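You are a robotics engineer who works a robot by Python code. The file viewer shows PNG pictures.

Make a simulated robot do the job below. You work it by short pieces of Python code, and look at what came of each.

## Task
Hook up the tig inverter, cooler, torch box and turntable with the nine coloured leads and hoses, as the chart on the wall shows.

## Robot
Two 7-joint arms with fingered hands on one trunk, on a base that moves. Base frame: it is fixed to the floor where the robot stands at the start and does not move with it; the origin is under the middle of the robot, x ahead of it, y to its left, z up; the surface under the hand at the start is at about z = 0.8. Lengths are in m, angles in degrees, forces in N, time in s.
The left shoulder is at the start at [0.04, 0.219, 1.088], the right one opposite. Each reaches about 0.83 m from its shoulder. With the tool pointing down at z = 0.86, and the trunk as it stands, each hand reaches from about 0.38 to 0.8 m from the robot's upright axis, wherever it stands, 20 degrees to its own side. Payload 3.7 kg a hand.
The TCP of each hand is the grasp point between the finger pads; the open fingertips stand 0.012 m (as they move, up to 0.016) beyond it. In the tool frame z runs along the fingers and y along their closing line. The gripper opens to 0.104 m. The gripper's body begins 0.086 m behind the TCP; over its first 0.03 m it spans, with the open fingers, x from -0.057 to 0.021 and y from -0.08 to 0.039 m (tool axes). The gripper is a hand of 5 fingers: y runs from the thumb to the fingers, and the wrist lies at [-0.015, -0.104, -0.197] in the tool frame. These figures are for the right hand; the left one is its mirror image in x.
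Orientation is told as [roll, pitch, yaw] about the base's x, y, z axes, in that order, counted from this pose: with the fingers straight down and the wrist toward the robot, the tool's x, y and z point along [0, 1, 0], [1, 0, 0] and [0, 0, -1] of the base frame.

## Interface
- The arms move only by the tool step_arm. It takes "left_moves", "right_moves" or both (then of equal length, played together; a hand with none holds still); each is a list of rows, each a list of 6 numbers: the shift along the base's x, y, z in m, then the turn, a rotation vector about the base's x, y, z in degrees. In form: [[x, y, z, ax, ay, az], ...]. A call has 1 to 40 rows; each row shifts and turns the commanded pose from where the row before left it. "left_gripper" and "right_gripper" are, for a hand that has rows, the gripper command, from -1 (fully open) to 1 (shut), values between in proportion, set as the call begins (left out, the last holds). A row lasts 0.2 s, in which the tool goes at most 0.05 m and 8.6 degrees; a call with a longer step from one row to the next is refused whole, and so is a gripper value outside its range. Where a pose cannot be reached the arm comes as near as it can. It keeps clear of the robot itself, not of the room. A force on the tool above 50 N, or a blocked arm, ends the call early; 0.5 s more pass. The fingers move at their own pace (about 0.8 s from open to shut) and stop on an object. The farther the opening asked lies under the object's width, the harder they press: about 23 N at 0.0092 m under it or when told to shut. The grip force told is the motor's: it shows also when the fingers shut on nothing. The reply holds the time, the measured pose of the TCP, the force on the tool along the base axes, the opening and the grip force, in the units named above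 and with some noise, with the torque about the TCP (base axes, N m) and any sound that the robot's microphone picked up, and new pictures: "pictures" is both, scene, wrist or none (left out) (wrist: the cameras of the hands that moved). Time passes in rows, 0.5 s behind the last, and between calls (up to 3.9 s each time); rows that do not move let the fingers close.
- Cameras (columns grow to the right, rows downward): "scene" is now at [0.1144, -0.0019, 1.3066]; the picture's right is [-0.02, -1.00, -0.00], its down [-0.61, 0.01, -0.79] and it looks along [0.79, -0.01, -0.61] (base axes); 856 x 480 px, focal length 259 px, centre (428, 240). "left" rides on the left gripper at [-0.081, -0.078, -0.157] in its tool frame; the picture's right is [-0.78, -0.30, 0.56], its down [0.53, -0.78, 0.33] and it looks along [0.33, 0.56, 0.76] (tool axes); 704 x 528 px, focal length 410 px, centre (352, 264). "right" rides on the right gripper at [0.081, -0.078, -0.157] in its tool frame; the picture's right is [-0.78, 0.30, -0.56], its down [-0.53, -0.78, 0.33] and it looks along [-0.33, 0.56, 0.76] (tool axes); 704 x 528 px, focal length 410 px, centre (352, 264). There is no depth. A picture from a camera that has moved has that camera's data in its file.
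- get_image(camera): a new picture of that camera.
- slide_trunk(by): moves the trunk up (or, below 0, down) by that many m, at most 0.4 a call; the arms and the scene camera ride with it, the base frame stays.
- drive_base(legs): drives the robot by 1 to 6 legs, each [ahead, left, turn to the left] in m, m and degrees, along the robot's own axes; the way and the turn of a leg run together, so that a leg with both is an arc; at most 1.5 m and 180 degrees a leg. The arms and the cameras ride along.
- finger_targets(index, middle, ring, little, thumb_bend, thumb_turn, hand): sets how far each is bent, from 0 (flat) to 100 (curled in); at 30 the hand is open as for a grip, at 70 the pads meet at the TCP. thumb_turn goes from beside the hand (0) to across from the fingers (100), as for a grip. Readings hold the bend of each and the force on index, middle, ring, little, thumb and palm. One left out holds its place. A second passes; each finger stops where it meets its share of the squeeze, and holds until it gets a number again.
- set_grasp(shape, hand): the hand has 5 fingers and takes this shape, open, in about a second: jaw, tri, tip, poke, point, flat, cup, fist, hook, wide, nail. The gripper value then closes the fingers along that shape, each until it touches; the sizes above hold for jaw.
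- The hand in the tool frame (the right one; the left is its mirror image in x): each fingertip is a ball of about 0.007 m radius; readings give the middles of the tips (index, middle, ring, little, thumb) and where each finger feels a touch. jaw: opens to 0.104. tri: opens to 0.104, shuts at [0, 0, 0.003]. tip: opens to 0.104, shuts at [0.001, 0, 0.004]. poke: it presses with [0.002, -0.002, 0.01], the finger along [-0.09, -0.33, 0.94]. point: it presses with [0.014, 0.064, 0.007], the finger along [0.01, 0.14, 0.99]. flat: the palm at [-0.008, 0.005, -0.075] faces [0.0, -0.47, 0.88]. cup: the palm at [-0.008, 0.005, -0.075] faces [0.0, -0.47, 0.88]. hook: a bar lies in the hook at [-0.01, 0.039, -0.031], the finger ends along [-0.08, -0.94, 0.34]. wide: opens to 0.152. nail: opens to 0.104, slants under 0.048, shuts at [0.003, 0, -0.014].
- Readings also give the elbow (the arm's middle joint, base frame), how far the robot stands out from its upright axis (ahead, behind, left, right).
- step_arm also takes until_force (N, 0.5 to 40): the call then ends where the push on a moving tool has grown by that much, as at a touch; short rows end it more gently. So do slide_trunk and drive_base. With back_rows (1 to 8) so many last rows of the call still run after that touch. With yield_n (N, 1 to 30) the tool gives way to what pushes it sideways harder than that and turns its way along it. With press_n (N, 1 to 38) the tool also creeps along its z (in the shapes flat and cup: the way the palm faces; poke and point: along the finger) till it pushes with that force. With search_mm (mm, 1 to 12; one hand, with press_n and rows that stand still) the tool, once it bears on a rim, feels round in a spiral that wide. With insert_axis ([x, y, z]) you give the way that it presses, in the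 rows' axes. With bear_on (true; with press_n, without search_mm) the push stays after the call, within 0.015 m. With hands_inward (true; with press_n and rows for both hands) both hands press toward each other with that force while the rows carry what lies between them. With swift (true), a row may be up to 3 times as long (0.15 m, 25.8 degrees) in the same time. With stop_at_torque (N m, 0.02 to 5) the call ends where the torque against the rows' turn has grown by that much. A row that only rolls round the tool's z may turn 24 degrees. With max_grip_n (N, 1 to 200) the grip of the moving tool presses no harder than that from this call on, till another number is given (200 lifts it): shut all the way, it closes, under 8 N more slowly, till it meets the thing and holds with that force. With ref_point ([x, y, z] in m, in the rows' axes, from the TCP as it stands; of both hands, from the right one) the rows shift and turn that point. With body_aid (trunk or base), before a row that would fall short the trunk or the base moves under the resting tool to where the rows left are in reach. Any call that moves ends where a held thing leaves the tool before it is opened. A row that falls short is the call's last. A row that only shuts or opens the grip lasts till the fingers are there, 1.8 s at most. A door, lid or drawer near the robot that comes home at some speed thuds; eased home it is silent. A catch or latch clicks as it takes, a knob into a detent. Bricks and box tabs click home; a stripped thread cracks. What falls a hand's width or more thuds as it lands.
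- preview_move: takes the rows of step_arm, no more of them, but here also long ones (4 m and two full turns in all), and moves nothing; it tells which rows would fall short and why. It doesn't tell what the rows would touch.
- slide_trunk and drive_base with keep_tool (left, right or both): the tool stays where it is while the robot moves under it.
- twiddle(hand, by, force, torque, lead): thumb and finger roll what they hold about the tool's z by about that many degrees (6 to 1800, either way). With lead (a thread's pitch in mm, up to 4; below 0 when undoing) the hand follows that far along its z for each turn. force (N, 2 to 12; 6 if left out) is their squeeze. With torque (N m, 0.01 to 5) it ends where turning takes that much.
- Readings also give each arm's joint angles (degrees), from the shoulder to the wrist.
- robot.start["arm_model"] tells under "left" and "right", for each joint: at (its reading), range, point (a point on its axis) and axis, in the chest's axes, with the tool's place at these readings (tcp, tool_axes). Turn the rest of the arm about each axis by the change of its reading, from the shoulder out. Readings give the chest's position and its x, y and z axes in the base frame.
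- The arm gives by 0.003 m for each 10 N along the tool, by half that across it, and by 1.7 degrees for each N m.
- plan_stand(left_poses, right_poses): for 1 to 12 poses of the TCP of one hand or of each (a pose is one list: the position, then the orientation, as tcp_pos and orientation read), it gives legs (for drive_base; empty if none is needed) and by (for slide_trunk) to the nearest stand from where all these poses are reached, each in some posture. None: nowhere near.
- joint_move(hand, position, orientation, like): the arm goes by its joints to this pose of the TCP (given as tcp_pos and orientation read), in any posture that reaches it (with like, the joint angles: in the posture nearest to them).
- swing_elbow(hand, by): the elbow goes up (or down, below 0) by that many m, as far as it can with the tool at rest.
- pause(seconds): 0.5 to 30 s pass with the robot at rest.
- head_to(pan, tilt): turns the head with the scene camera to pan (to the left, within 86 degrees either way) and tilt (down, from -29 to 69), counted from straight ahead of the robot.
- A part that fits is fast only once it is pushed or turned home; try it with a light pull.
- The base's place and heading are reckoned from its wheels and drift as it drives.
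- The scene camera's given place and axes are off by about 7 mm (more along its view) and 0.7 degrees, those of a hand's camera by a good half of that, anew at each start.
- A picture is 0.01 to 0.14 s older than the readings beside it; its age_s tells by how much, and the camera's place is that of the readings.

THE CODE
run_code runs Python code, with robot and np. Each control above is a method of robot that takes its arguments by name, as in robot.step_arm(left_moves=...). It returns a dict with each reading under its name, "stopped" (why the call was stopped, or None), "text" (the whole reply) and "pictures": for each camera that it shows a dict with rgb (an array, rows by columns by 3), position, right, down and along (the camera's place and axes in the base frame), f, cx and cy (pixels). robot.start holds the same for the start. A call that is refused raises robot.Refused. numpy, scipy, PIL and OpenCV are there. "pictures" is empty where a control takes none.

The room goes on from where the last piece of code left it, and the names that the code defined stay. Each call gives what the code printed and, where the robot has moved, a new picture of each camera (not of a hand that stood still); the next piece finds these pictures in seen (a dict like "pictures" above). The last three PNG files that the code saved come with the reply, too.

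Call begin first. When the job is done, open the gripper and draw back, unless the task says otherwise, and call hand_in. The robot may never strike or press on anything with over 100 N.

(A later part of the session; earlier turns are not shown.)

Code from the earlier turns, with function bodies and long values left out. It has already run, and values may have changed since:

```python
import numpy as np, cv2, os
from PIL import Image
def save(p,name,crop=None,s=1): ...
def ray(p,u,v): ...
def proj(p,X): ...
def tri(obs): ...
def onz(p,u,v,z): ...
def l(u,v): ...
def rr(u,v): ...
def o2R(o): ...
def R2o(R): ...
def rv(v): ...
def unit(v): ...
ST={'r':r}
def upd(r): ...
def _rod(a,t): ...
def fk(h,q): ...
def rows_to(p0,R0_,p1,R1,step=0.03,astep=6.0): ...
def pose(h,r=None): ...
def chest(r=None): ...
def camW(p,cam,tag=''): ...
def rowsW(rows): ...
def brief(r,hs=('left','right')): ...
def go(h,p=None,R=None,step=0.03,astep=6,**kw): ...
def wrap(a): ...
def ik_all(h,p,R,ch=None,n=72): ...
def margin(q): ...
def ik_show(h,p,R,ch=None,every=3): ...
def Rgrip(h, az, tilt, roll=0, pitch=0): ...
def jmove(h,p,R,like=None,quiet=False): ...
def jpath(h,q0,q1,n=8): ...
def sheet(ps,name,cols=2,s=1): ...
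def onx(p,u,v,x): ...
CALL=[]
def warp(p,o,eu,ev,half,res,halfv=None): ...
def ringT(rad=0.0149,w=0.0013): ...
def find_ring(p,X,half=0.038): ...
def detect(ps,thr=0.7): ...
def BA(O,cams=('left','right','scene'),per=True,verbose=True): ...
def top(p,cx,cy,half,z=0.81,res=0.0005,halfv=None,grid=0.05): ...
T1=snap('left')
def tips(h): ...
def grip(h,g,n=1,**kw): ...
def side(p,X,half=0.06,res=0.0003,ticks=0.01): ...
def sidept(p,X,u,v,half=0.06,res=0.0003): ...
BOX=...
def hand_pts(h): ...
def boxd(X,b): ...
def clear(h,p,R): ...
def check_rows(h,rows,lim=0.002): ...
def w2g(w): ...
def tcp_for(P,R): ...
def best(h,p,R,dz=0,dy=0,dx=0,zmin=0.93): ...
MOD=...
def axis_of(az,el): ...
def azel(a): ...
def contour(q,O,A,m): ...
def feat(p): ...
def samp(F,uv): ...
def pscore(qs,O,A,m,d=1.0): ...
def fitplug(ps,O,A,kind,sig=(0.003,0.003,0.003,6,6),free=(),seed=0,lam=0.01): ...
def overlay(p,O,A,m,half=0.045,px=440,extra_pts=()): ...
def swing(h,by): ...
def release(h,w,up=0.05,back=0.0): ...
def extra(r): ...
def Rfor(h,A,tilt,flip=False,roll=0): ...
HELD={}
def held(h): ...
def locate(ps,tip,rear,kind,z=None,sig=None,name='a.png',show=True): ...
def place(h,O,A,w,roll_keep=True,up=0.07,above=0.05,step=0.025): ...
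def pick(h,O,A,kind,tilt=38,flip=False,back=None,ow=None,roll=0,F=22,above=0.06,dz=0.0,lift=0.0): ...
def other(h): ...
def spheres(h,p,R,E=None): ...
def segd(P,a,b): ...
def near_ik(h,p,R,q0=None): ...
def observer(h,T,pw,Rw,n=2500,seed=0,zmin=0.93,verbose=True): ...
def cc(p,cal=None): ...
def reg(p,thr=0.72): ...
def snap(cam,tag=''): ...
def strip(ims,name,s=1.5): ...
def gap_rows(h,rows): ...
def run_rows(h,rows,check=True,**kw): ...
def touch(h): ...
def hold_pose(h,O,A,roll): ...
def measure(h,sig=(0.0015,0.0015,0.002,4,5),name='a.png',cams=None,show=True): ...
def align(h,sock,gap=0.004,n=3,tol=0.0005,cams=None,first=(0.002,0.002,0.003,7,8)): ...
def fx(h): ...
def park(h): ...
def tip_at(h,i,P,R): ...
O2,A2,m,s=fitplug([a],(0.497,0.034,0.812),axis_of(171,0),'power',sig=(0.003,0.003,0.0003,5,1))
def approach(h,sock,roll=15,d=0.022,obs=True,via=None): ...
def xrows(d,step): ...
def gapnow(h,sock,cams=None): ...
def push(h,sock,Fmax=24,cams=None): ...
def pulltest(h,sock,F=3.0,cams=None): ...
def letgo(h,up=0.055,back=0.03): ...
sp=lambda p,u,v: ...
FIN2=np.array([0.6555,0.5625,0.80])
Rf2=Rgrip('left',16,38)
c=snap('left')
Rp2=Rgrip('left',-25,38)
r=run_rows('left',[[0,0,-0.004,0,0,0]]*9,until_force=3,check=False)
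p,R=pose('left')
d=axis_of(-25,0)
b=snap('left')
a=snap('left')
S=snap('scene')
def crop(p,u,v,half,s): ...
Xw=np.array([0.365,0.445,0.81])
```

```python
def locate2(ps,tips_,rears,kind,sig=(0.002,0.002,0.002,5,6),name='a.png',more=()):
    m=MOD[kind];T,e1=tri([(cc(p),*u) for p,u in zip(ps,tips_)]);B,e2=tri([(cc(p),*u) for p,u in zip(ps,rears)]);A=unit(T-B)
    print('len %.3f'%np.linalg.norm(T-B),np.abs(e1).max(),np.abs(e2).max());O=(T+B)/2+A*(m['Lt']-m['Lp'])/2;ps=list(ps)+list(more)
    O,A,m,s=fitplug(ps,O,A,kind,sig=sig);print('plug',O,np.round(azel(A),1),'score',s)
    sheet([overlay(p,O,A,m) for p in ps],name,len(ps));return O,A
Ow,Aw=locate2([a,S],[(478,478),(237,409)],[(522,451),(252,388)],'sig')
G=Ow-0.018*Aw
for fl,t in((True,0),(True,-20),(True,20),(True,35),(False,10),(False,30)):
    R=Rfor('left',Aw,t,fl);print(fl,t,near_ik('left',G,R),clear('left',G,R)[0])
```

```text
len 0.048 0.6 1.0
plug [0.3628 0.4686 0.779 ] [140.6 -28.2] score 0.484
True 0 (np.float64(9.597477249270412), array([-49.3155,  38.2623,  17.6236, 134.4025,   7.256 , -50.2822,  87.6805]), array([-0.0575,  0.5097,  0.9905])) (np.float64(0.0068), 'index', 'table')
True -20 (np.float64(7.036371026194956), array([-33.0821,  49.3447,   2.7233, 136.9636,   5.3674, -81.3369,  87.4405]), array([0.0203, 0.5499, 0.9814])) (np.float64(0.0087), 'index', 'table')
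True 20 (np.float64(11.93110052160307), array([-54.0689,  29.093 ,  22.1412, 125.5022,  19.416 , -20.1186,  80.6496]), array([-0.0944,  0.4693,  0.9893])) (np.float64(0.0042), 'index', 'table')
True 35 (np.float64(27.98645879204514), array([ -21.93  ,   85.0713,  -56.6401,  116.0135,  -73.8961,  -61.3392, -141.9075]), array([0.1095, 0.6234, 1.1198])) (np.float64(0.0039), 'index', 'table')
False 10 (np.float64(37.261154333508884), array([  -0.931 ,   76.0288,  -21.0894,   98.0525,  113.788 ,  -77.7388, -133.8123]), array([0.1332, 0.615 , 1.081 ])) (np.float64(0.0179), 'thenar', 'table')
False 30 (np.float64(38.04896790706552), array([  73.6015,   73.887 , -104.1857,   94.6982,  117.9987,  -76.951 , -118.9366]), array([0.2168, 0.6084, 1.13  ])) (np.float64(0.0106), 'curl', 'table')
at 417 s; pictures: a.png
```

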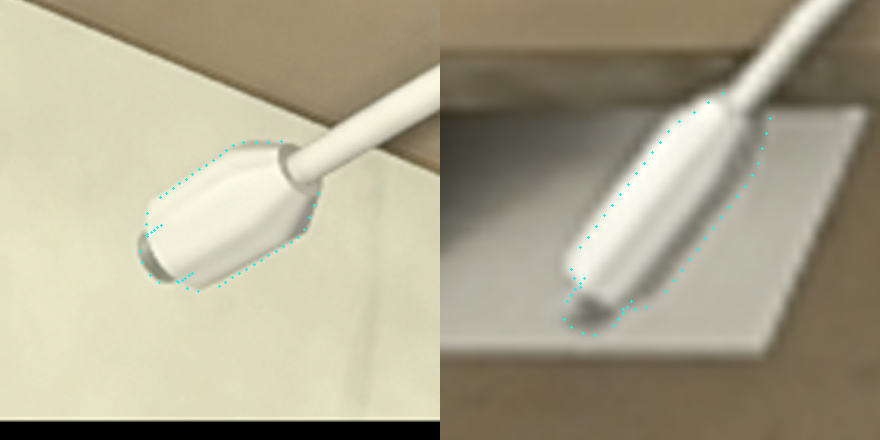

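```python
upd(robot.set_grasp(shape='tri',hand='left'));grip('left',w2g(0.03),quiet=True)
R=Rfor('left',Aw,-15,True);go('left',tcp_for(G+[-0.02,0.02,0.06],R),R)
robot.pause(seconds=0.5);c=snap('left')
Ow,Aw,m,s=fitplug([a,c,b],Ow,Aw,'sig',sig=(0.003,0.003,0.004,6,6),lam=0.004);print(Ow,azel(Aw),s)
sheet([overlay(p,Ow,Aw,m) for p in(a,c,S)],'a.png',3)
```

```text
PREVIEW: left hand would fall short: row 3, 4 (row 3: joint 4 at its end (1 is at the shoulder); short by 0.018 m and 2.0 degrees; the last pose is in reach with the trunk moved by 0.05 m; with body_aid the robot looks for a place from which the rows are in reach)
left fingertips at the last pose, as now bent (base frame): [[0.466, 0.403, 0.848], [0.456, 0.418, 0.844], [0.415, 0.421, 0.898], [0.406, 0.431, 0.901], [0.426, 0.382, 0.847]]
Traceback (most recent call last):
  File "code67", line 3, in <module>
    R=Rfor('left',Aw,-15,True);go('left',tcp_for(G+[-0.02,0.02,0.06],R),R)
                               ~~^^^^^^^^^^^^^^^^^^^^^^^^^^^^^^^^^^^^^^^^^
  File "code10", line 42, in go
    return run_rows(h,rows_to(p0,Rc,p,R,step,astep),**kw)
  File "code45", line 12, in run_rows
    return _run_rows(h,rows,check=check,**kw)
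  File "code10", line 27, in run_rows
    print('PREVIEW:',pv['text']);raise RuntimeError('not in reach')
                                 ^^^^^^^^^^^^^^^^^^^^^^^^^^^^^^^^^^
RuntimeError: not in reach
at 420 s; pictures: scene, left
```

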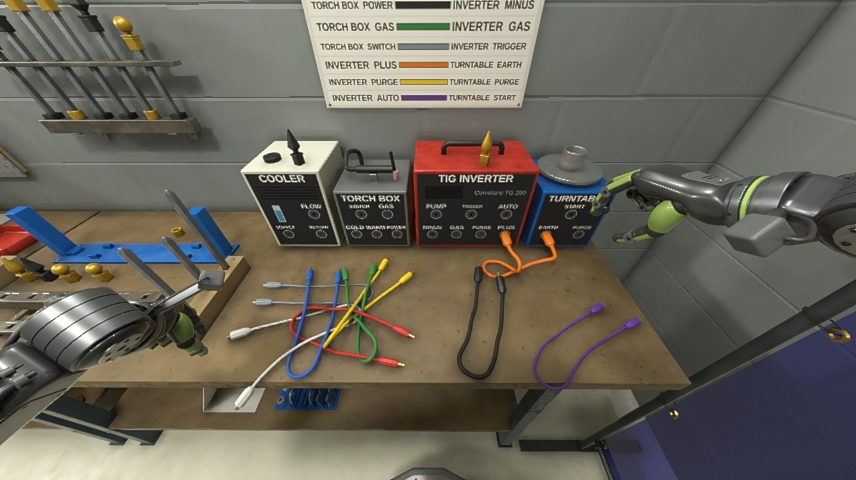

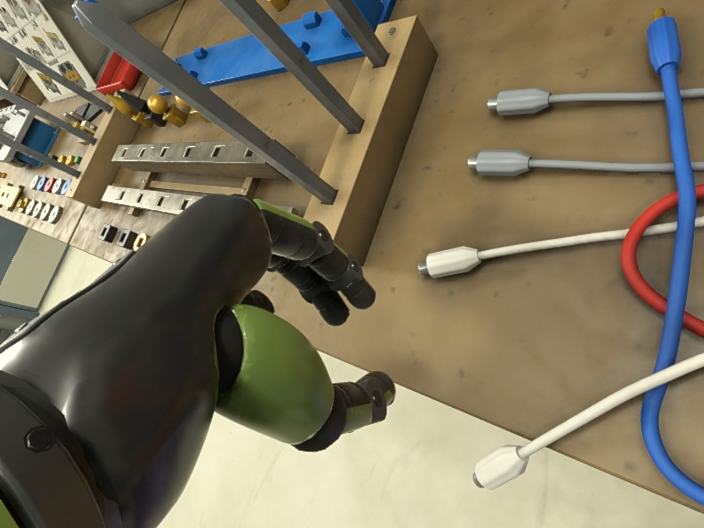

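```python
r=upd(robot.slide_trunk(by=0.06));print(chest()[0])
R=Rfor('left',Aw,-20,True);go('left',tcp_for(G+[-0.01,0.02,0.06],R),R)
robot.pause(seconds=0.5);c=snap('left')
Ow,Aw,m,s=fitplug([a,c,b],Ow,Aw,'sig',sig=(0.003,0.003,0.004,6,6),lam=0.004);print(Ow,azel(Aw),s)
sheet([overlay(p,Ow,Aw,m) for p in(a,c,S)],'a.png',3)
```

```text
[0.0784 0.0896 1.226 ]
left pos [0.3649 0.4781 0.8516] ori [-8.1 -0.3 50.7] F [-0.3 -0.8 -0.3] T [-0.   -0.04  0.02] open 0.0315 gf 0.0 elb [-0.    0.54  1.04] q [-39, 46, 11, 137, 7, -78, 82]
[0.363  0.4684 0.7818] (np.float64(140.38269770721897), np.float64(-26.6858862292909)) 0.433
at 423 s; pictures: scene, right, left, a.png
```

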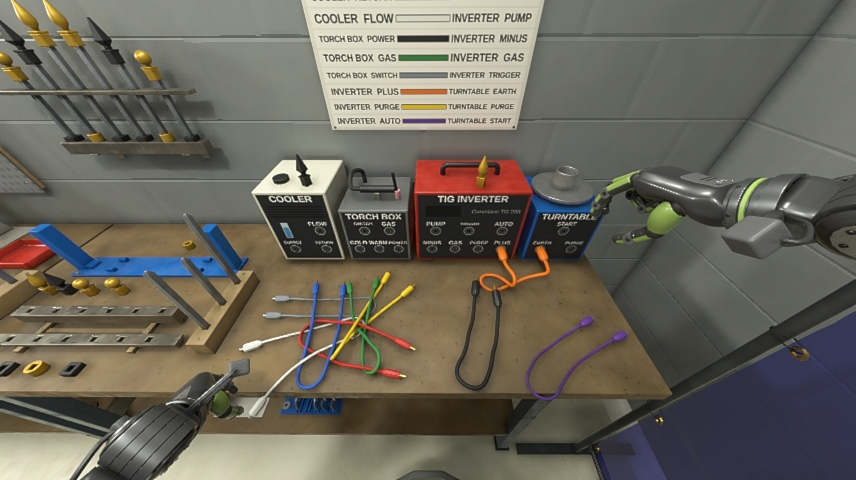

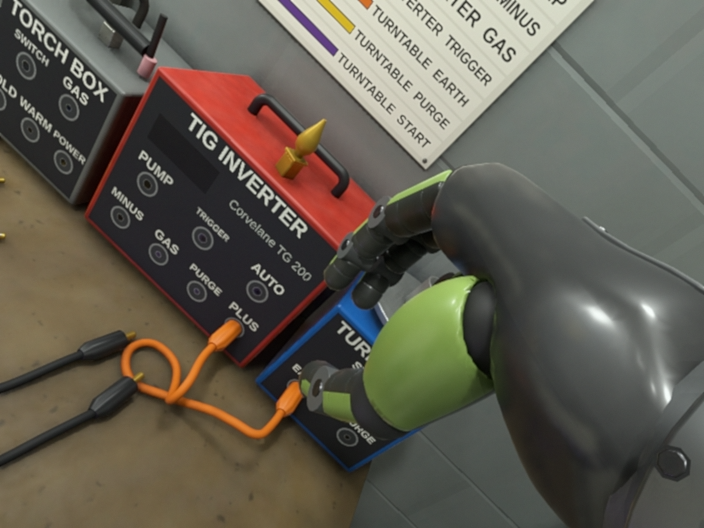

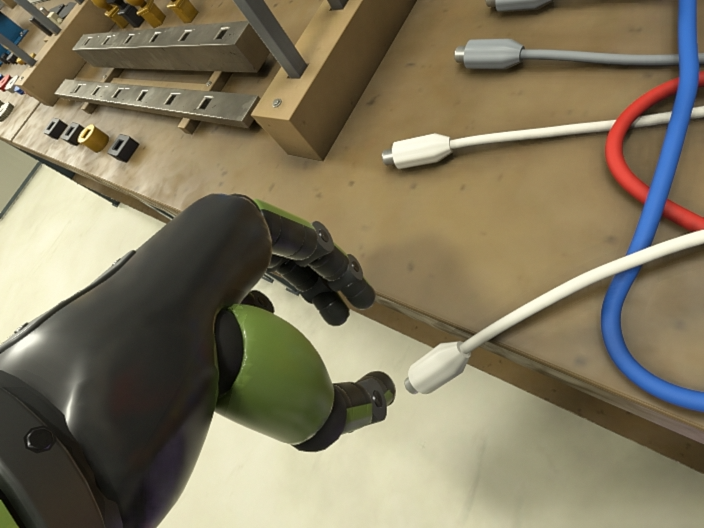

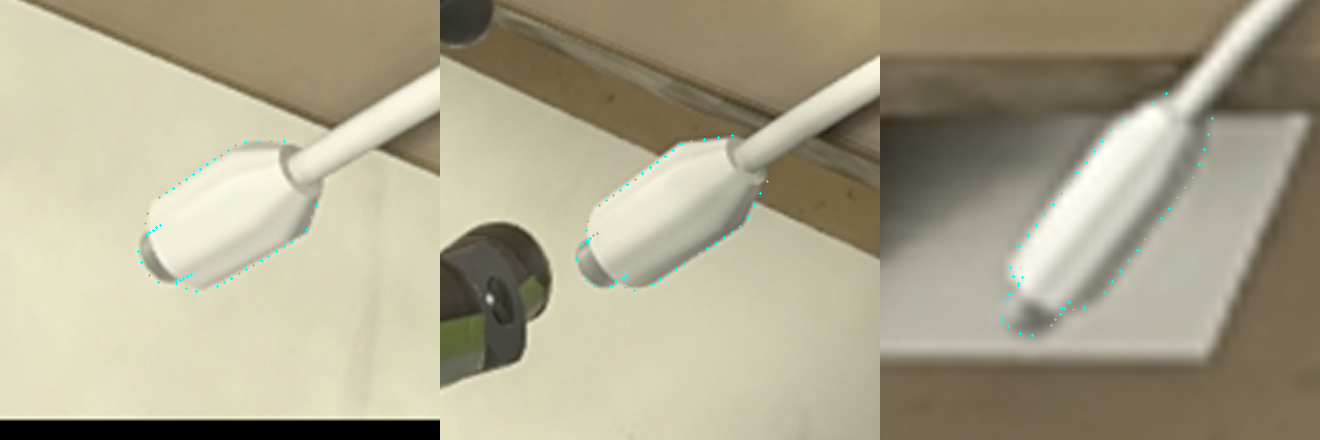

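```python
print('edge',onz(cc(c),500,343,0.8),onz(cc(c),700,428,0.8))
upd(robot.set_grasp(shape='tip',hand='left'));grip('left',w2g(0.028),quiet=True)
G=Ow-0.013*Aw;R=Rgrip('left',-30,0)
go('left',tcp_for(G+[-0.003,0,0.035],R),R,check=False,quiet=True)
r=go('left',tcp_for(G,R),R,step=0.007,until_force=2.5,check=False)
grip('left',1.0,max_grip_n=15);touch('left')
p,R=pose('left');HELD['left']=dict(O=R.T@(Ow-p),A=R.T@Aw,kind='sig');c=snap('left')
assert ST['r']['left_opening']>0.010
go('left',p+[0,0,0.06],R,step=0.012,check=False);touch('left');save(c,'a.png')
```

```text
edge [0.3989 0.431  0.8   ] [0.398  0.3466 0.8   ]
left pos [0.372  0.4614 0.7909] ori [ 0.   0.1 59.9] F [ 0.3 -0.1  0. ] T [0.01 0.01 0.01] open 0.0261 gf 0.2 elb [0.04 0.5  0.99] q [-22, 38, -8, 126, -6, -91, 85]
left pos [0.3711 0.4623 0.7913] ori [ 0.   0.1 59.9] F [0.3 0.5 0.3] T [0.02 0.02 0.  ] open 0.0152 gf 15.5 elb [0.04 0.51 0.99] q [-22, 38, -8, 126, -6, -91, 85]
   t=431 open 15.2 I(11N)[0, 8, 5] T(11N)[-2, -10, 4]
left pos [0.3728 0.4635 0.8506] ori [ 0.1  0.  59.9] F [ 1.6 -0.5 -0.1] T [0.01 0.06 0.01] open 0.0137 gf 14.4 elb [0.05 0.51 1.  ] q [-20, 42, -3, 135, 0, -101, 82]
   t=432 open 13.7 I(11N)[-1, 8, 5] T(11N)[-1, -11, 4]
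at 432 s; pictures: scene, left, a.png
```

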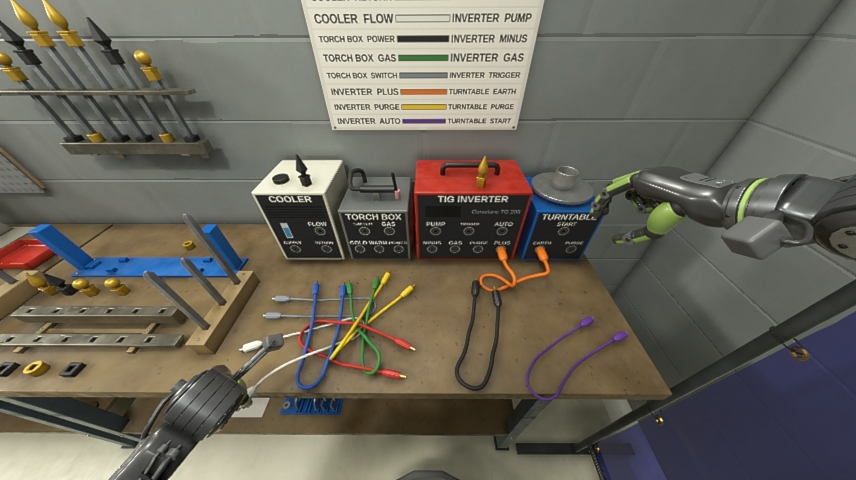

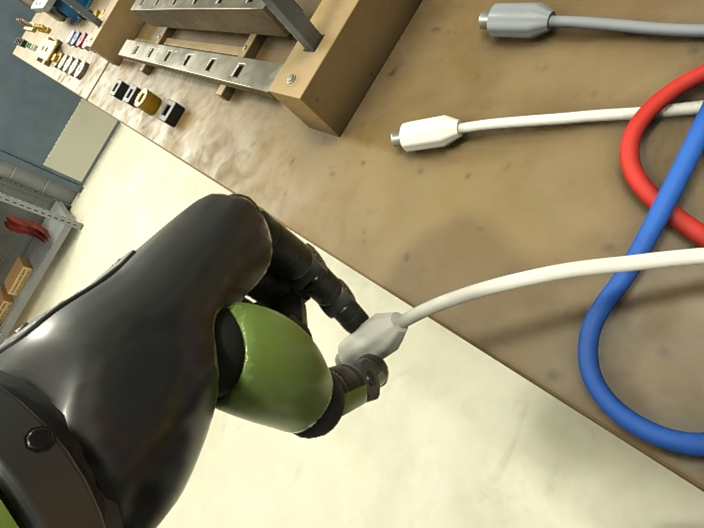

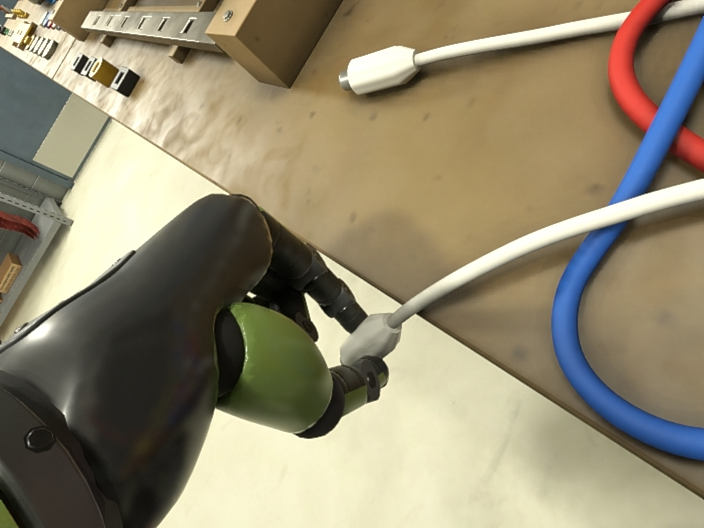

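```python
place('left',(0.443,0.52,0.8115),axis_of(100,-8),0.03,above=0.035)
go('left',(0.55,0.40,1.0),Rgrip('left',-50,15),quiet=True)
go('left',(0.66,0.31,0.92),Rgrip('left',-40,25))
robot.pause(seconds=0.5);a=snap('left')
go('left',(0.68,0.22,0.91),Rgrip('left',-10,33))
robot.pause(seconds=0.5);b=snap('left');S=snap('scene');save(a,'a.png')
```

```text
left pos [0.4438 0.5067 0.8201] ori [18.7 -3.2 18.9] F [0.3 0.3 1.3] T [ 0.02  0.02 -0.03] open 0.0134 gf 14.5 elb [0.1  0.57 1.05] q [-12, 56, -15, 120, 4, -75, 54]
STOPPED: stopped in row 3 (left hand): the force on the tool changed by as much as was asked; the commanded pose now lies on the row's line, as far along as the tool got
left pos [0.6589 0.309  0.9215] ori [-25.    0.1  50. ] F [ 0.4 -0.2 -0.7] T [-0.01  0.02  0.  ] open 0.0313 gf 0.0 elb [0.28 0.42 0.98] q [29, 21, -24, 101, 1, -87, 81]
left pos [0.6795 0.2202 0.9089] ori [-32.9  -0.2  79.8] F [-0.5 -0.7  0.6] T [-0.03 -0.02  0.02] open 0.0313 gf 0.1 elb [0.32 0.3  0.98] q [36, 1, -35, 83, -26, -98, 115]
at 447 s; pictures: scene, left, a.png
```

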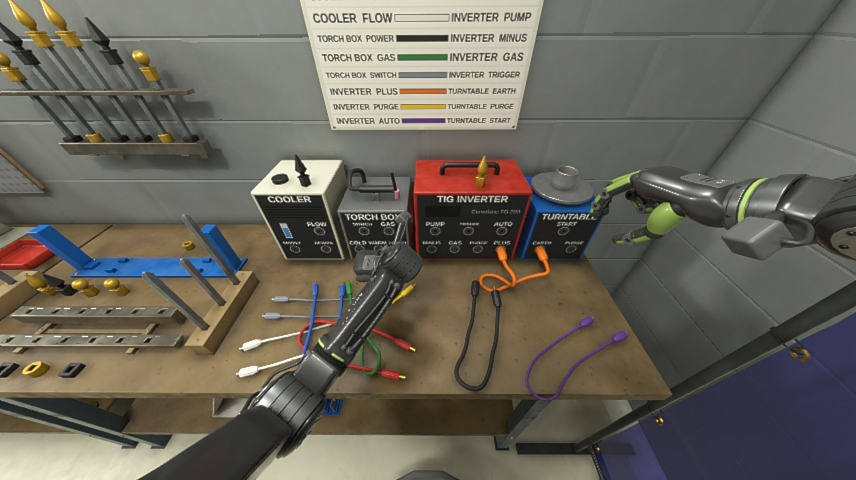

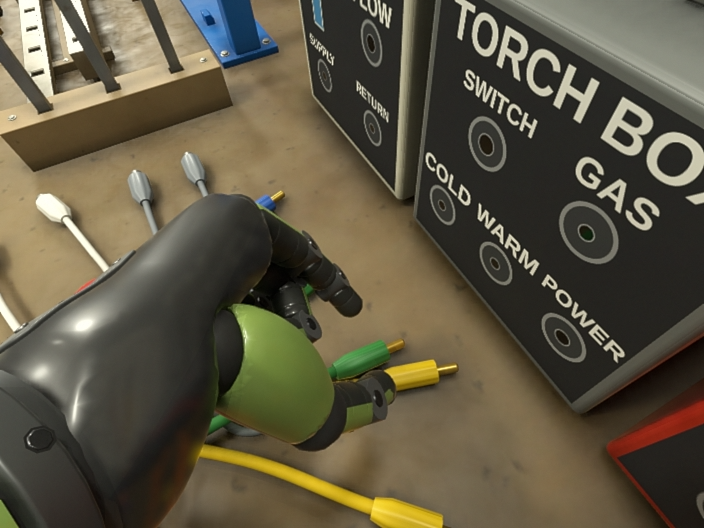

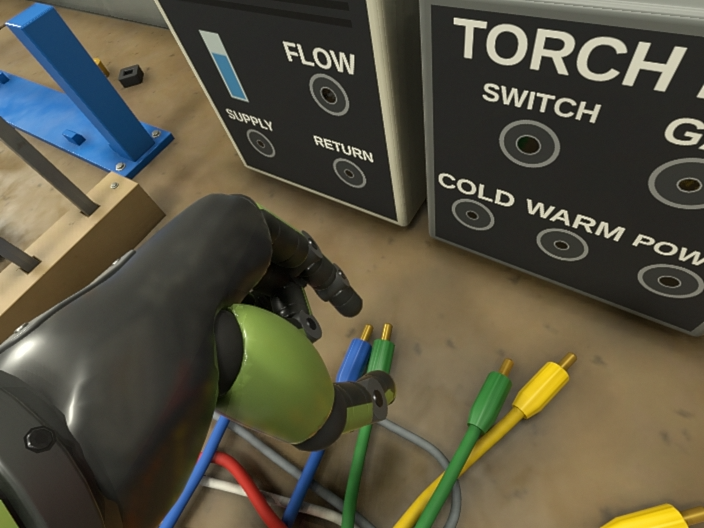

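```python
P_={}
ims=[]
for n,O_,az,ps in[('g2',(0.716,0.249,0.812),-2,[a,b,CALL[6],CALL[1],CALL[4]]),('y1',(0.738,0.218,0.808),-16,[a,b,CALL[6],CALL[1]]),('y2',(0.6819,0.1399,0.8085),-42,[CALL[6],CALL[5],T1]),('g1',(0.693,0.333,0.812),18,[a,CALL[6],CALL[2],CALL[1]]),('b2',(0.69,0.347,0.81),10,[a,CALL[6],CALL[2],CALL[1]]),('b1',(0.695,0.433,0.81),14,[CALL[2],CALL[6],CALL[3],CALL[0]])]:
    O2,A2,m,s=fitplug(ps,O_,axis_of(az,0),'hose',sig=(0.004,0.003,0.005,5,7),lam=0.004);P_[n]=(O2,A2);print(n,O2,np.round(azel(A2),1),s)
    ims+=[overlay(p,O2,A2,m,px=360) for p in ps[:2]]
sheet(ims,'a.png',4)
```

```text
g2 [0.7124 0.2476 0.8079] [-1.8 -3.8] 0.661
y1 [0.7361 0.2167 0.8077] [-18.    2.2] 0.712
y2 [0.6808 0.1397 0.8098] [-43.1   2.5] 0.754
g1 [0.6953 0.3312 0.8099] [18.8  0.2] 0.652
b2 [0.6882 0.3466 0.8069] [ 9.1 -0.4] 0.671
b1 [0.694  0.4312 0.807 ] [14.8 -1.8] 0.687
at 447 s; pictures: a.png
```

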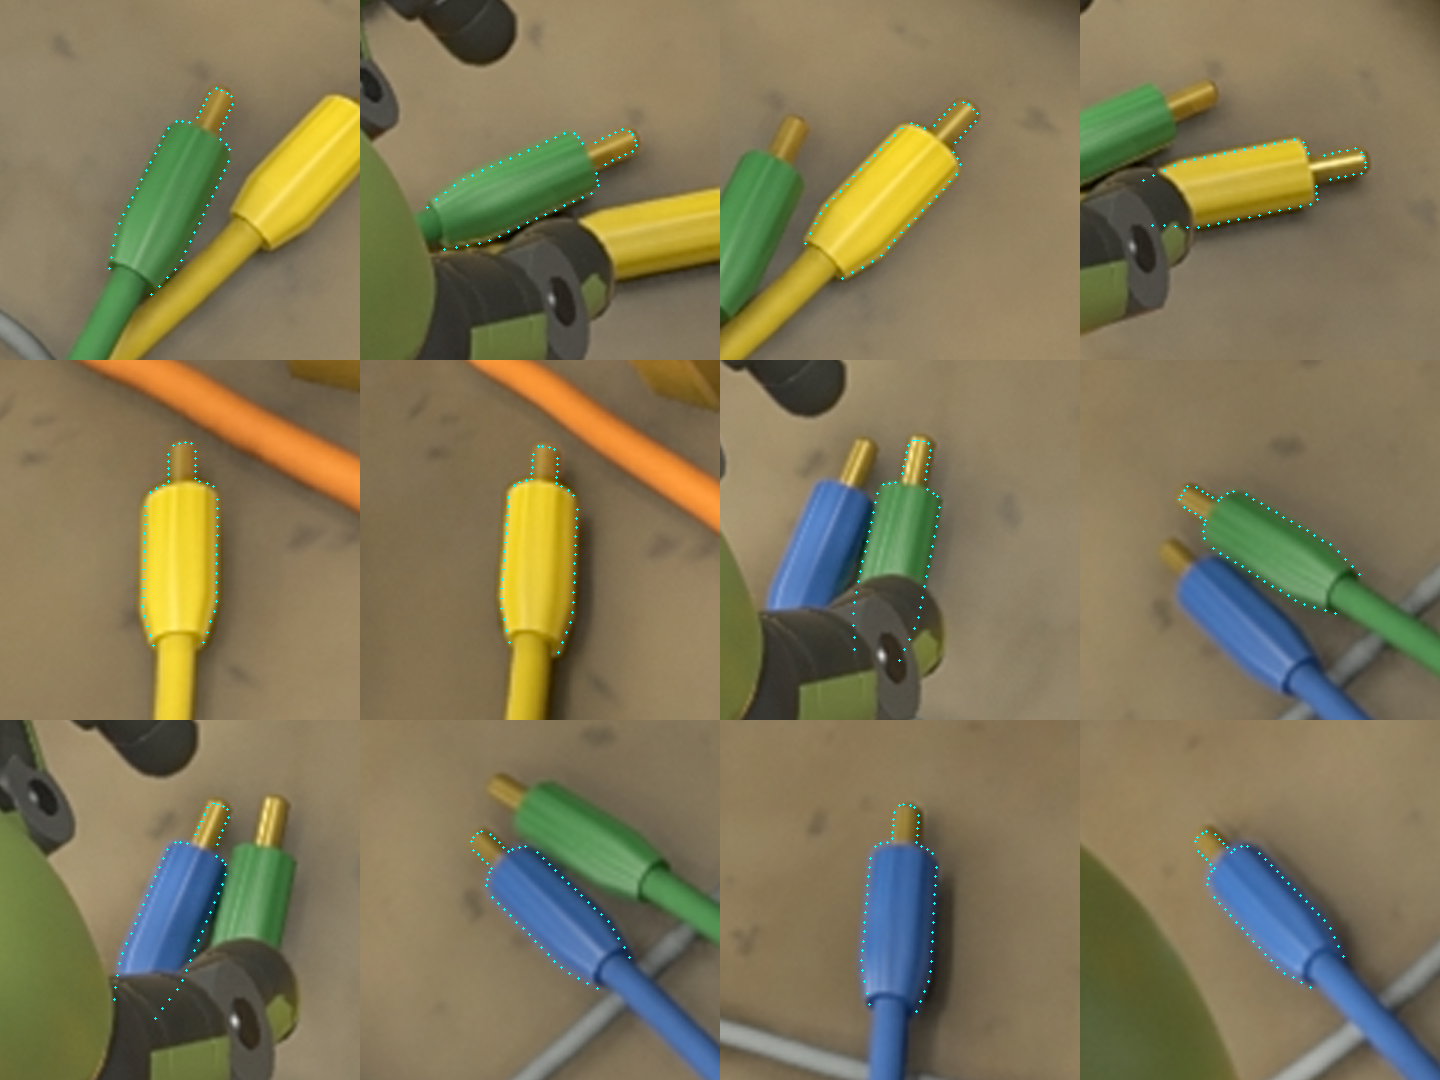

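```python
O_,A_=P_['y1'];A_=axis_of(azel(A_)[0],0)
print(near_ik('left',O_-0.011*A_,Rfor('left',A_,-30,True)))
go('left',(0.66,0.27,0.97),Rgrip('left',-70,5),quiet=True)
go('left',(0.69,0.24,0.93),Rgrip('left',-140,-20))
pick('left',O_+[-0.0004,-0.001,0],A_,'hose',tilt=-30,flip=True,back=0.012,ow=0.023,dz=0.001,F=16);touch('left')
c=snap('left');save(c,'a.png')
p,R=pose('left');go('left',p+[0.003,0.0,0.03],R,step=0.01,quiet=True);go('left',p+[-0.005,0.06,0.09],R,step=0.015);touch('left')
```

```text
(np.float64(12.935255574361861), array([  59.6386,    3.6949,   -1.5374,   14.9353,   51.8134,  -70.6579, -137.0437]), array([0.4002, 0.328 , 1.083 ]))
left pos [0.6891 0.2399 0.9299] ori [ 20.   -0.1 -50. ] F [-0.6  0.4 -0.6] T [-0.01  0.01 -0.04] open 0.0313 gf 0.0 elb [0.34 0.45 1.06] q [51, 30, -48, 86, 45, -64, -17]
left pos [0.7236 0.2198 0.8117] ori [  29.9   -0.4 -108.2] F [-0.6  0.1  0.5] T [-0.01 -0.02 -0.01] open 0.0132 gf 7.6 elb [0.39 0.36 1.08] q [59, 12, -43, 24, 91, -66, -130]
   tips [-0.0011  0.0134  0.0039 -0.0005 -0.0136  0.0028] ff [6.5, 0.1, 0.1, 0.0, 6.0, 0.0]
   t=460 open 13.2 I(6N)[-1, 9, 4] T(6N)[0, -7, 3]
left pos [0.7191 0.2819 0.9003] ori [  29.9   -0.2 -108.3] F [-0.4 -0.7 -0.8] T [-0.02 -0.01  0.  ] open 0.0129 gf 16.2 elb [0.38 0.43 1.09] q [60, 26, -44, 45, 93, -74, -117]
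   t=463 open 12.9 I(13N)[0, 9, 3] T(12N)[-1, -8, 2]
at 463 s; pictures: scene, left, a.png
```

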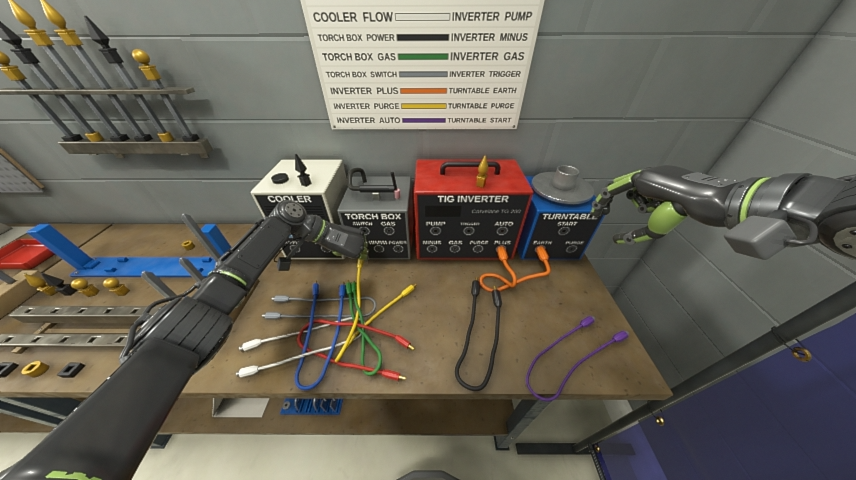

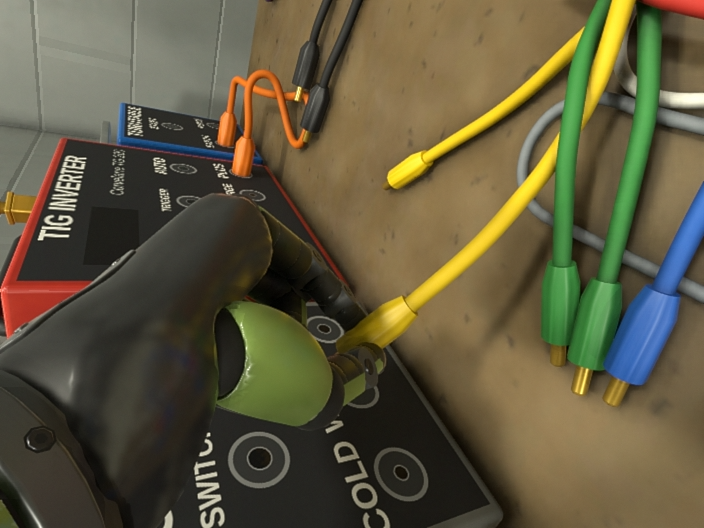

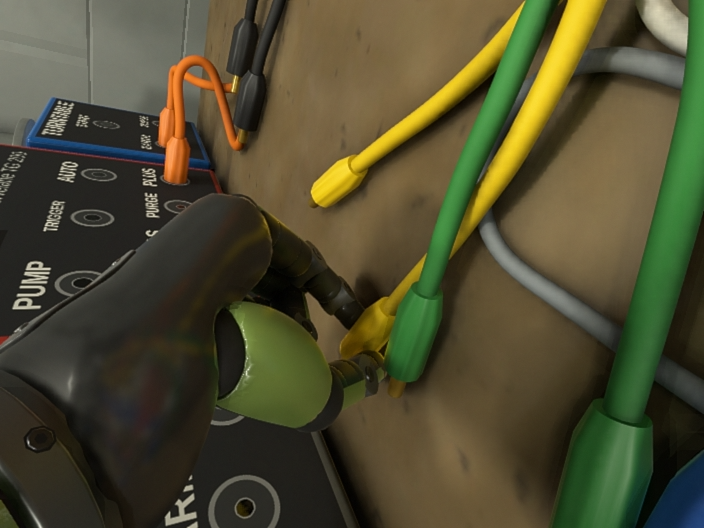

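```python
p,R=pose('left')
go('left',(0.715,0.21,0.88),R,step=0.02,quiet=True)
place('left',(0.727,0.19,0.809),axis_of(-22,0),0.026,above=0.02)
go('left',(0.68,0.27,0.95),Rgrip('left',-120,-10),quiet=True)
go('left',(0.66,0.35,0.91),Rgrip('left',-55,20))
robot.pause(seconds=0.5);a=snap('left');save(top(a,0.63,0.27,0.14,z=0.808,res=0.0003,grid=0.02),'a.png')
```

```text
left pos [0.7132 0.1963 0.8118] ori [  30.    -0.5 -112.4] F [0.6 0.6 0.2] T [-0.01  0.02 -0.02] open 0.0102 gf 7.4 elb [0.39 0.35 1.07] q [58, 10, -44, 26, 91, -67, -130]
left pos [0.6607 0.3507 0.91  ] ori [-20.1   0.2  35. ] F [-0.9 -0.1 -0.2] T [-0.03 -0.02  0.  ] open 0.028 gf 0.1 elb [0.27 0.48 1.01] q [32, 35, -28, 97, 20, -76, 70]
at 477 s; pictures: scene, left, a.png
```

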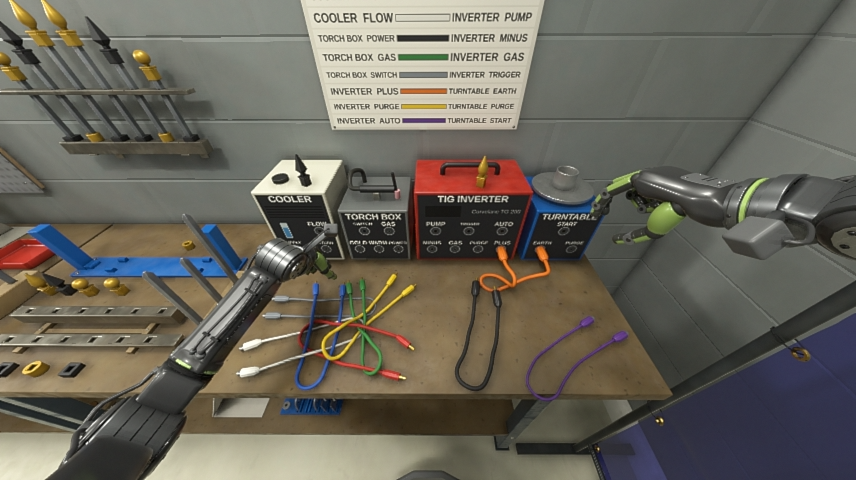

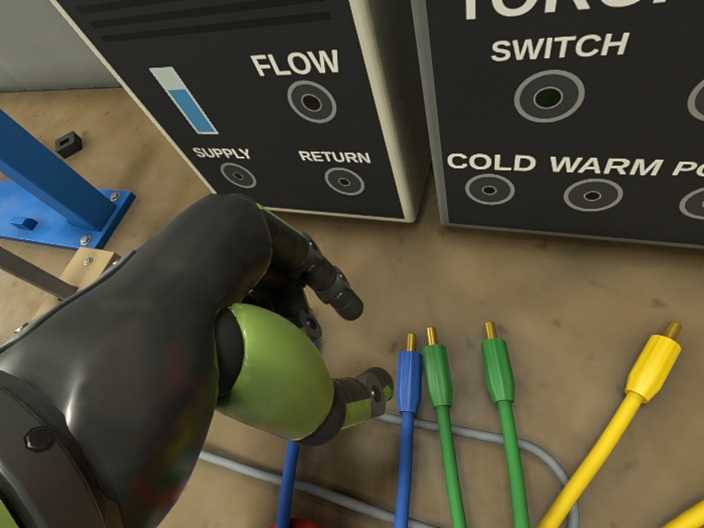

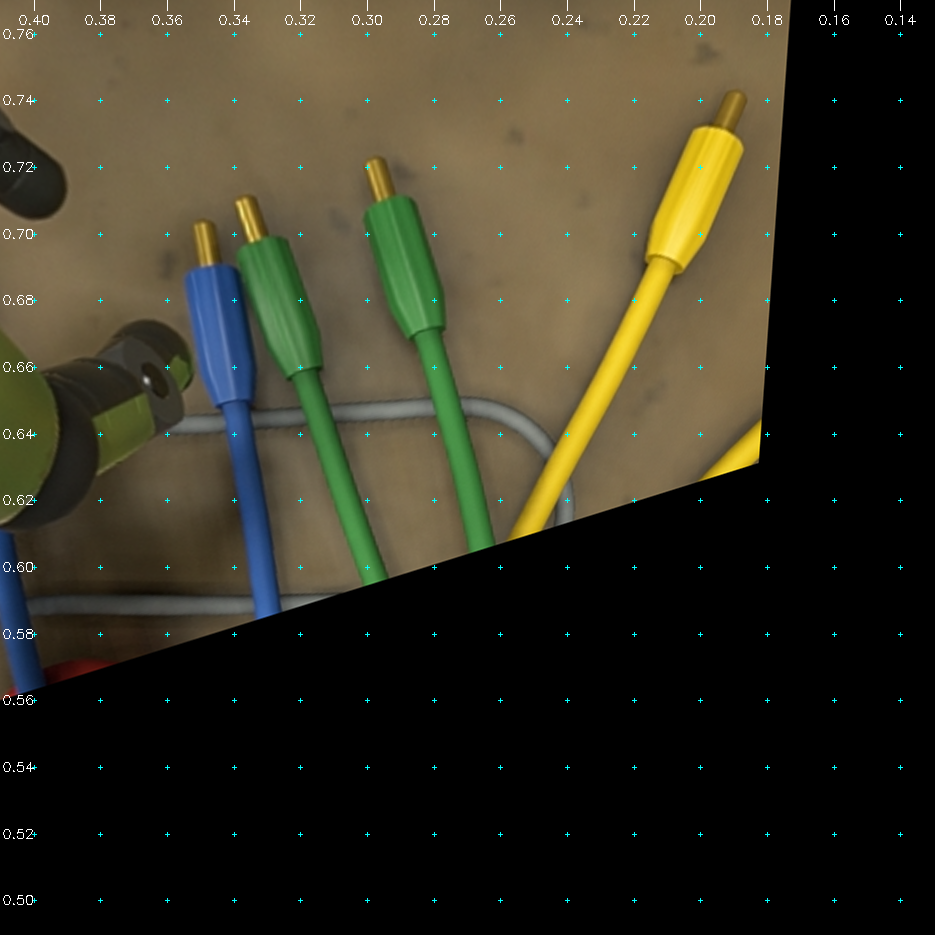

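```python
O2,A2,m,s=fitplug([a],(0.709,0.294,0.808),axis_of(13,0),'hose',sig=(0.002,0.002,0.0005,3,2));print(O2,azel(A2),s)
upd(robot.set_grasp(shape='tri',hand='left'))
O2[2]=0.808
pick('left',O2,axis_of(azel(A2)[0],-2),'hose',tilt=28,back=0.018,ow=0.023,dz=0.0026,roll=-7,F=20);touch('left')
c=snap('left')
go('left',pose('left')[0]+[0,0,0.04],step=0.012,quiet=True);touch('left');c2=snap('left')
upd(robot.pause(seconds=3));touch('left');c3=snap('left')
sheet([x['rgb'][220:440,260:500] for x in(c,c2,c3)],'a.png',3,2)
```

```text
[0.708  0.2937 0.8079] (np.float64(16.157904202676413), np.float64(-0.2974948310674693)) 0.673
left pos [0.6879 0.2911 0.8147] ori [-25.9  -6.9 106.3] F [-2.7  2.5  7.5] T [0.13 0.07 0.01] open 0.0099 gf 0.0 elb [0.38 0.28 1.05] q [54, -2, -58, 36, -2, -98, 148]
   tips [-0.0087  0.012   0.0043 -0.001  -0.0157  0.0028] ff [1.6, 6.5, 0.0, 0.0, 2.1, 0.1]
   t=484 open 9.9 I(2N)[-7, 6, 8] M(6N)[12, 11, 12] T(2N)[2, -12, 6]
   t=486 open 8.1 I(6N)[-7, 3, 6] M(7N)[10, 5, 4] T(13N)[2, -10, 4]
   t=490 open 6.5 I(5N)[-7, 3, 6] M(7N)[9, 5, 3] T(12N)[1, -10, 5]
at 490 s; pictures: scene, left, a.png
```

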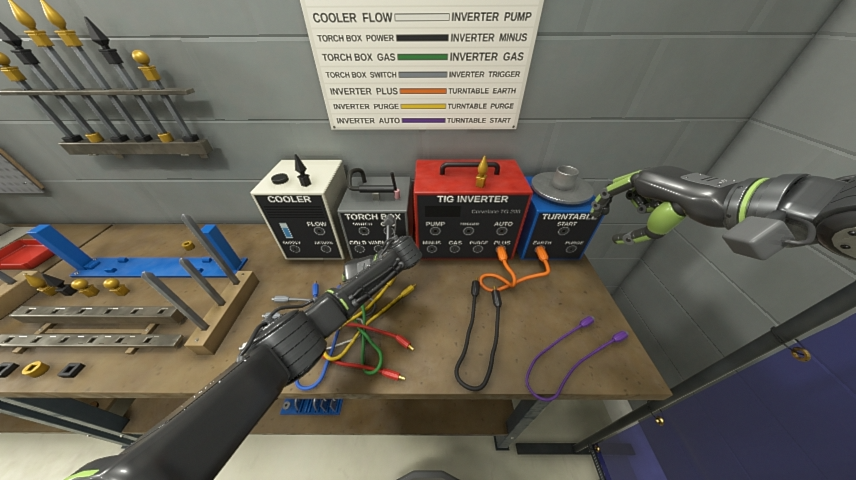

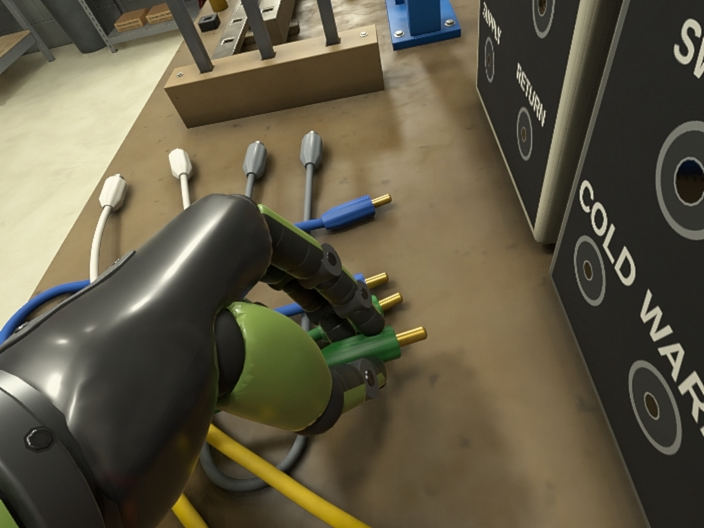

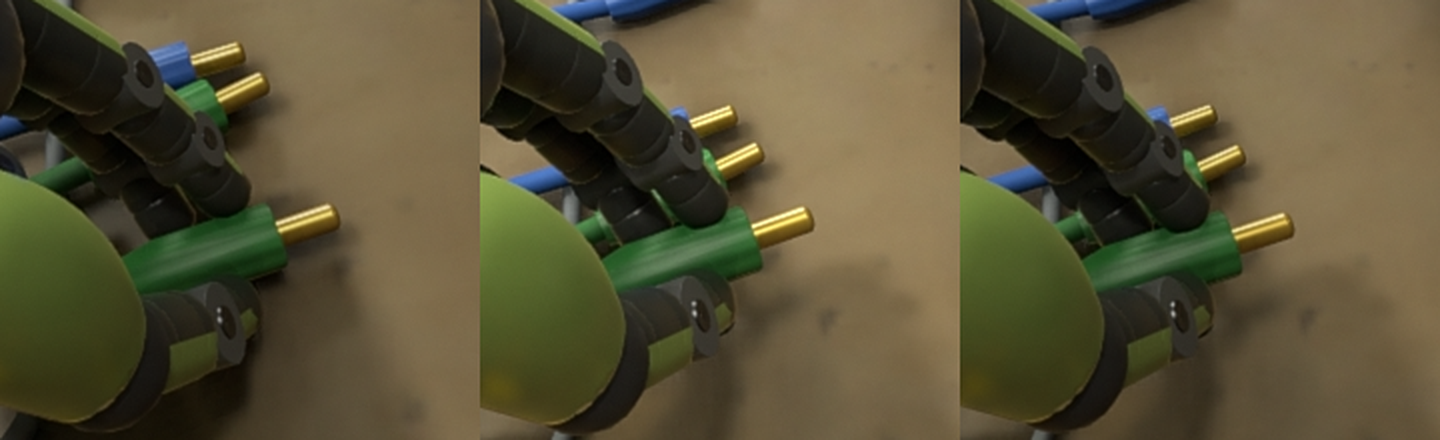

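```python
go('left',(0.66,0.20,0.87),Rgrip('left',-35,26),step=0.03,astep=7,quiet=True);touch('left')
place('left',(0.605,0.11,0.812),axis_of(-68,0),0.026,above=0.025);touch('left')
go('left',(0.66,0.27,0.93),Rgrip('left',-90,5),quiet=True)
robot.pause(seconds=0.5);a=snap('left');S=snap('scene');save(top(S,0.58,0.28,0.3,z=0.81,res=0.0006,halfv=0.22),'a.png')
```

```text
t=495 open 6.6 I(5N)[-6, 2, 6] M(7N)[9, 5, 4] T(12N)[2, -10, 4]
left pos [0.5996 0.131  0.8179] ori [-27.9   0.   22.6] F [ 0.1 -0.3  0.5] T [-0.02  0.01 -0.03] open 0.0058 gf 19.5 elb [0.31 0.44 1.01] q [41, 28, -72, 96, 8, -63, 105]
STOPPED: stopped in row 3 (left hand): the force on the tool changed by as much as was asked; the commanded pose now lies on the row's line, as far along as the tool got
   t=502 open 26.2
at 504 s; pictures: scene, left, a.png
```

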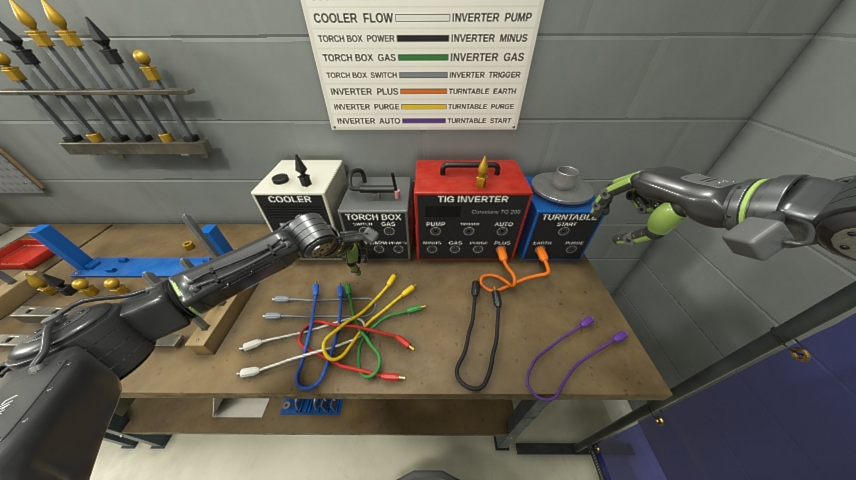

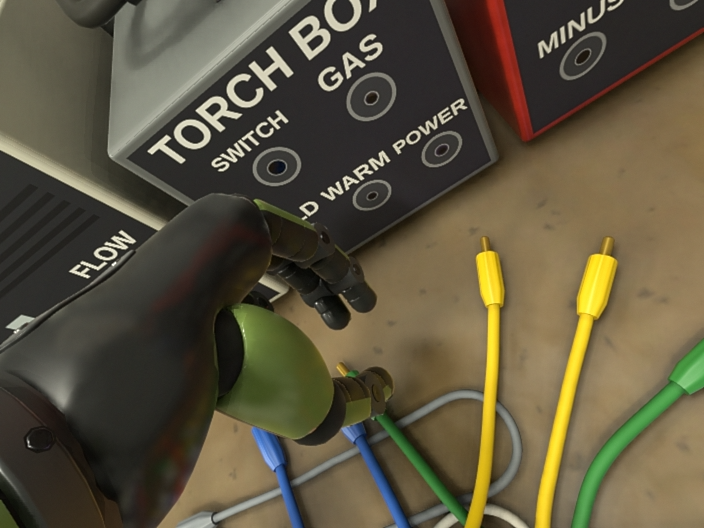

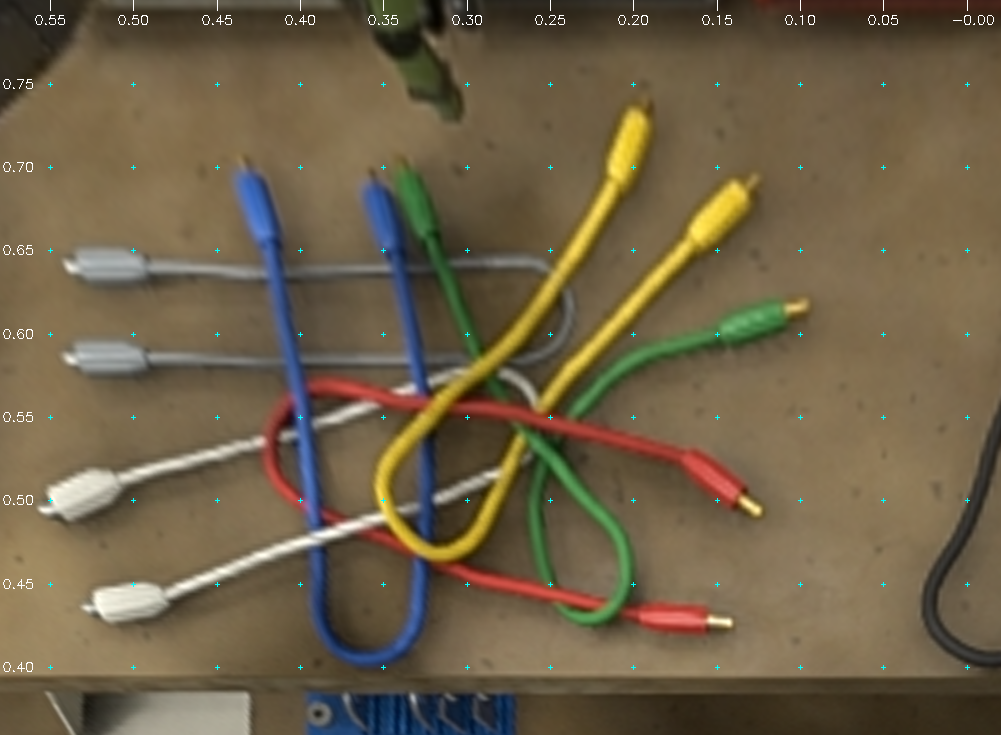

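```python
Oy1,Ay1=locate([a],(485,238),(493,306),'hose')
pick('left',Oy1,axis_of(azel(Ay1)[0],0),'hose',tilt=20,back=0.018,ow=0.024,dz=0.003,roll=-5,F=20);touch('left')
go('left',pose('left')[0]+[0,0.005,0.06],step=0.02,quiet=True);touch('left')
go('left',(0.69,0.36,0.91),Rgrip('left',5,22),quiet=True)
go('left',(0.66,0.50,0.88),Rgrip('left',28,25),quiet=True);touch('left')
place('left',(0.69,0.555,0.812),axis_of(28,0),0.026,above=0.03)
go('left',(0.66,0.47,0.91),Rgrip('left',-25,25),quiet=True)
robot.pause(seconds=0.5);a=snap('left')
```

```text
plug [0.7287 0.1969 0.808 ] [-20.2   0.1] score 0.735
left pos [0.7109 0.2036 0.8146] ori [-20.   -5.   69.9] F [ 1.  -0.6  0.9] T [-0.02  0.01  0.02] open 0.0096 gf 19.4 elb [0.38 0.31 1.05] q [55, 4, -71, 53, 6, -86, 127]
   tips [-0.0084  0.0114  0.0045 -0.0014 -0.012   0.0032] ff [5.3, 7.7, 0.0, 0.0, 13.5, 0.0]
   t=510 open 9.6 I(5N)[-7, 7, 7] M(8N)[8, 8, 4] T(14N)[0, -7, 5]
   t=512 open 9.2 I(7N)[-7, 6, 5] M(10N)[9, 8, 4] T(18N)[0, -6, 3]
   t=515 open 9.2 I(6N)[-7, 5, 5] M(11N)[9, 9, 3] T(18N)[2, -6, 3]
left pos [0.6725 0.5469 0.8219] ori [-20.  -0. 118.] F [-0.   0.2  0.8] T [ 0.05 -0.02 -0.04] open 0.0081 gf 20.5 elb [0.36 0.44 1.07] q [54, 26, -49, 41, 12, -89, 136]
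STOPPED: stopped in row 2 (left hand): the force on the tool changed by as much as was asked; the commanded pose now lies on the row's line, as far along as the tool got
at 524 s; pictures: scene, left, a.png
```

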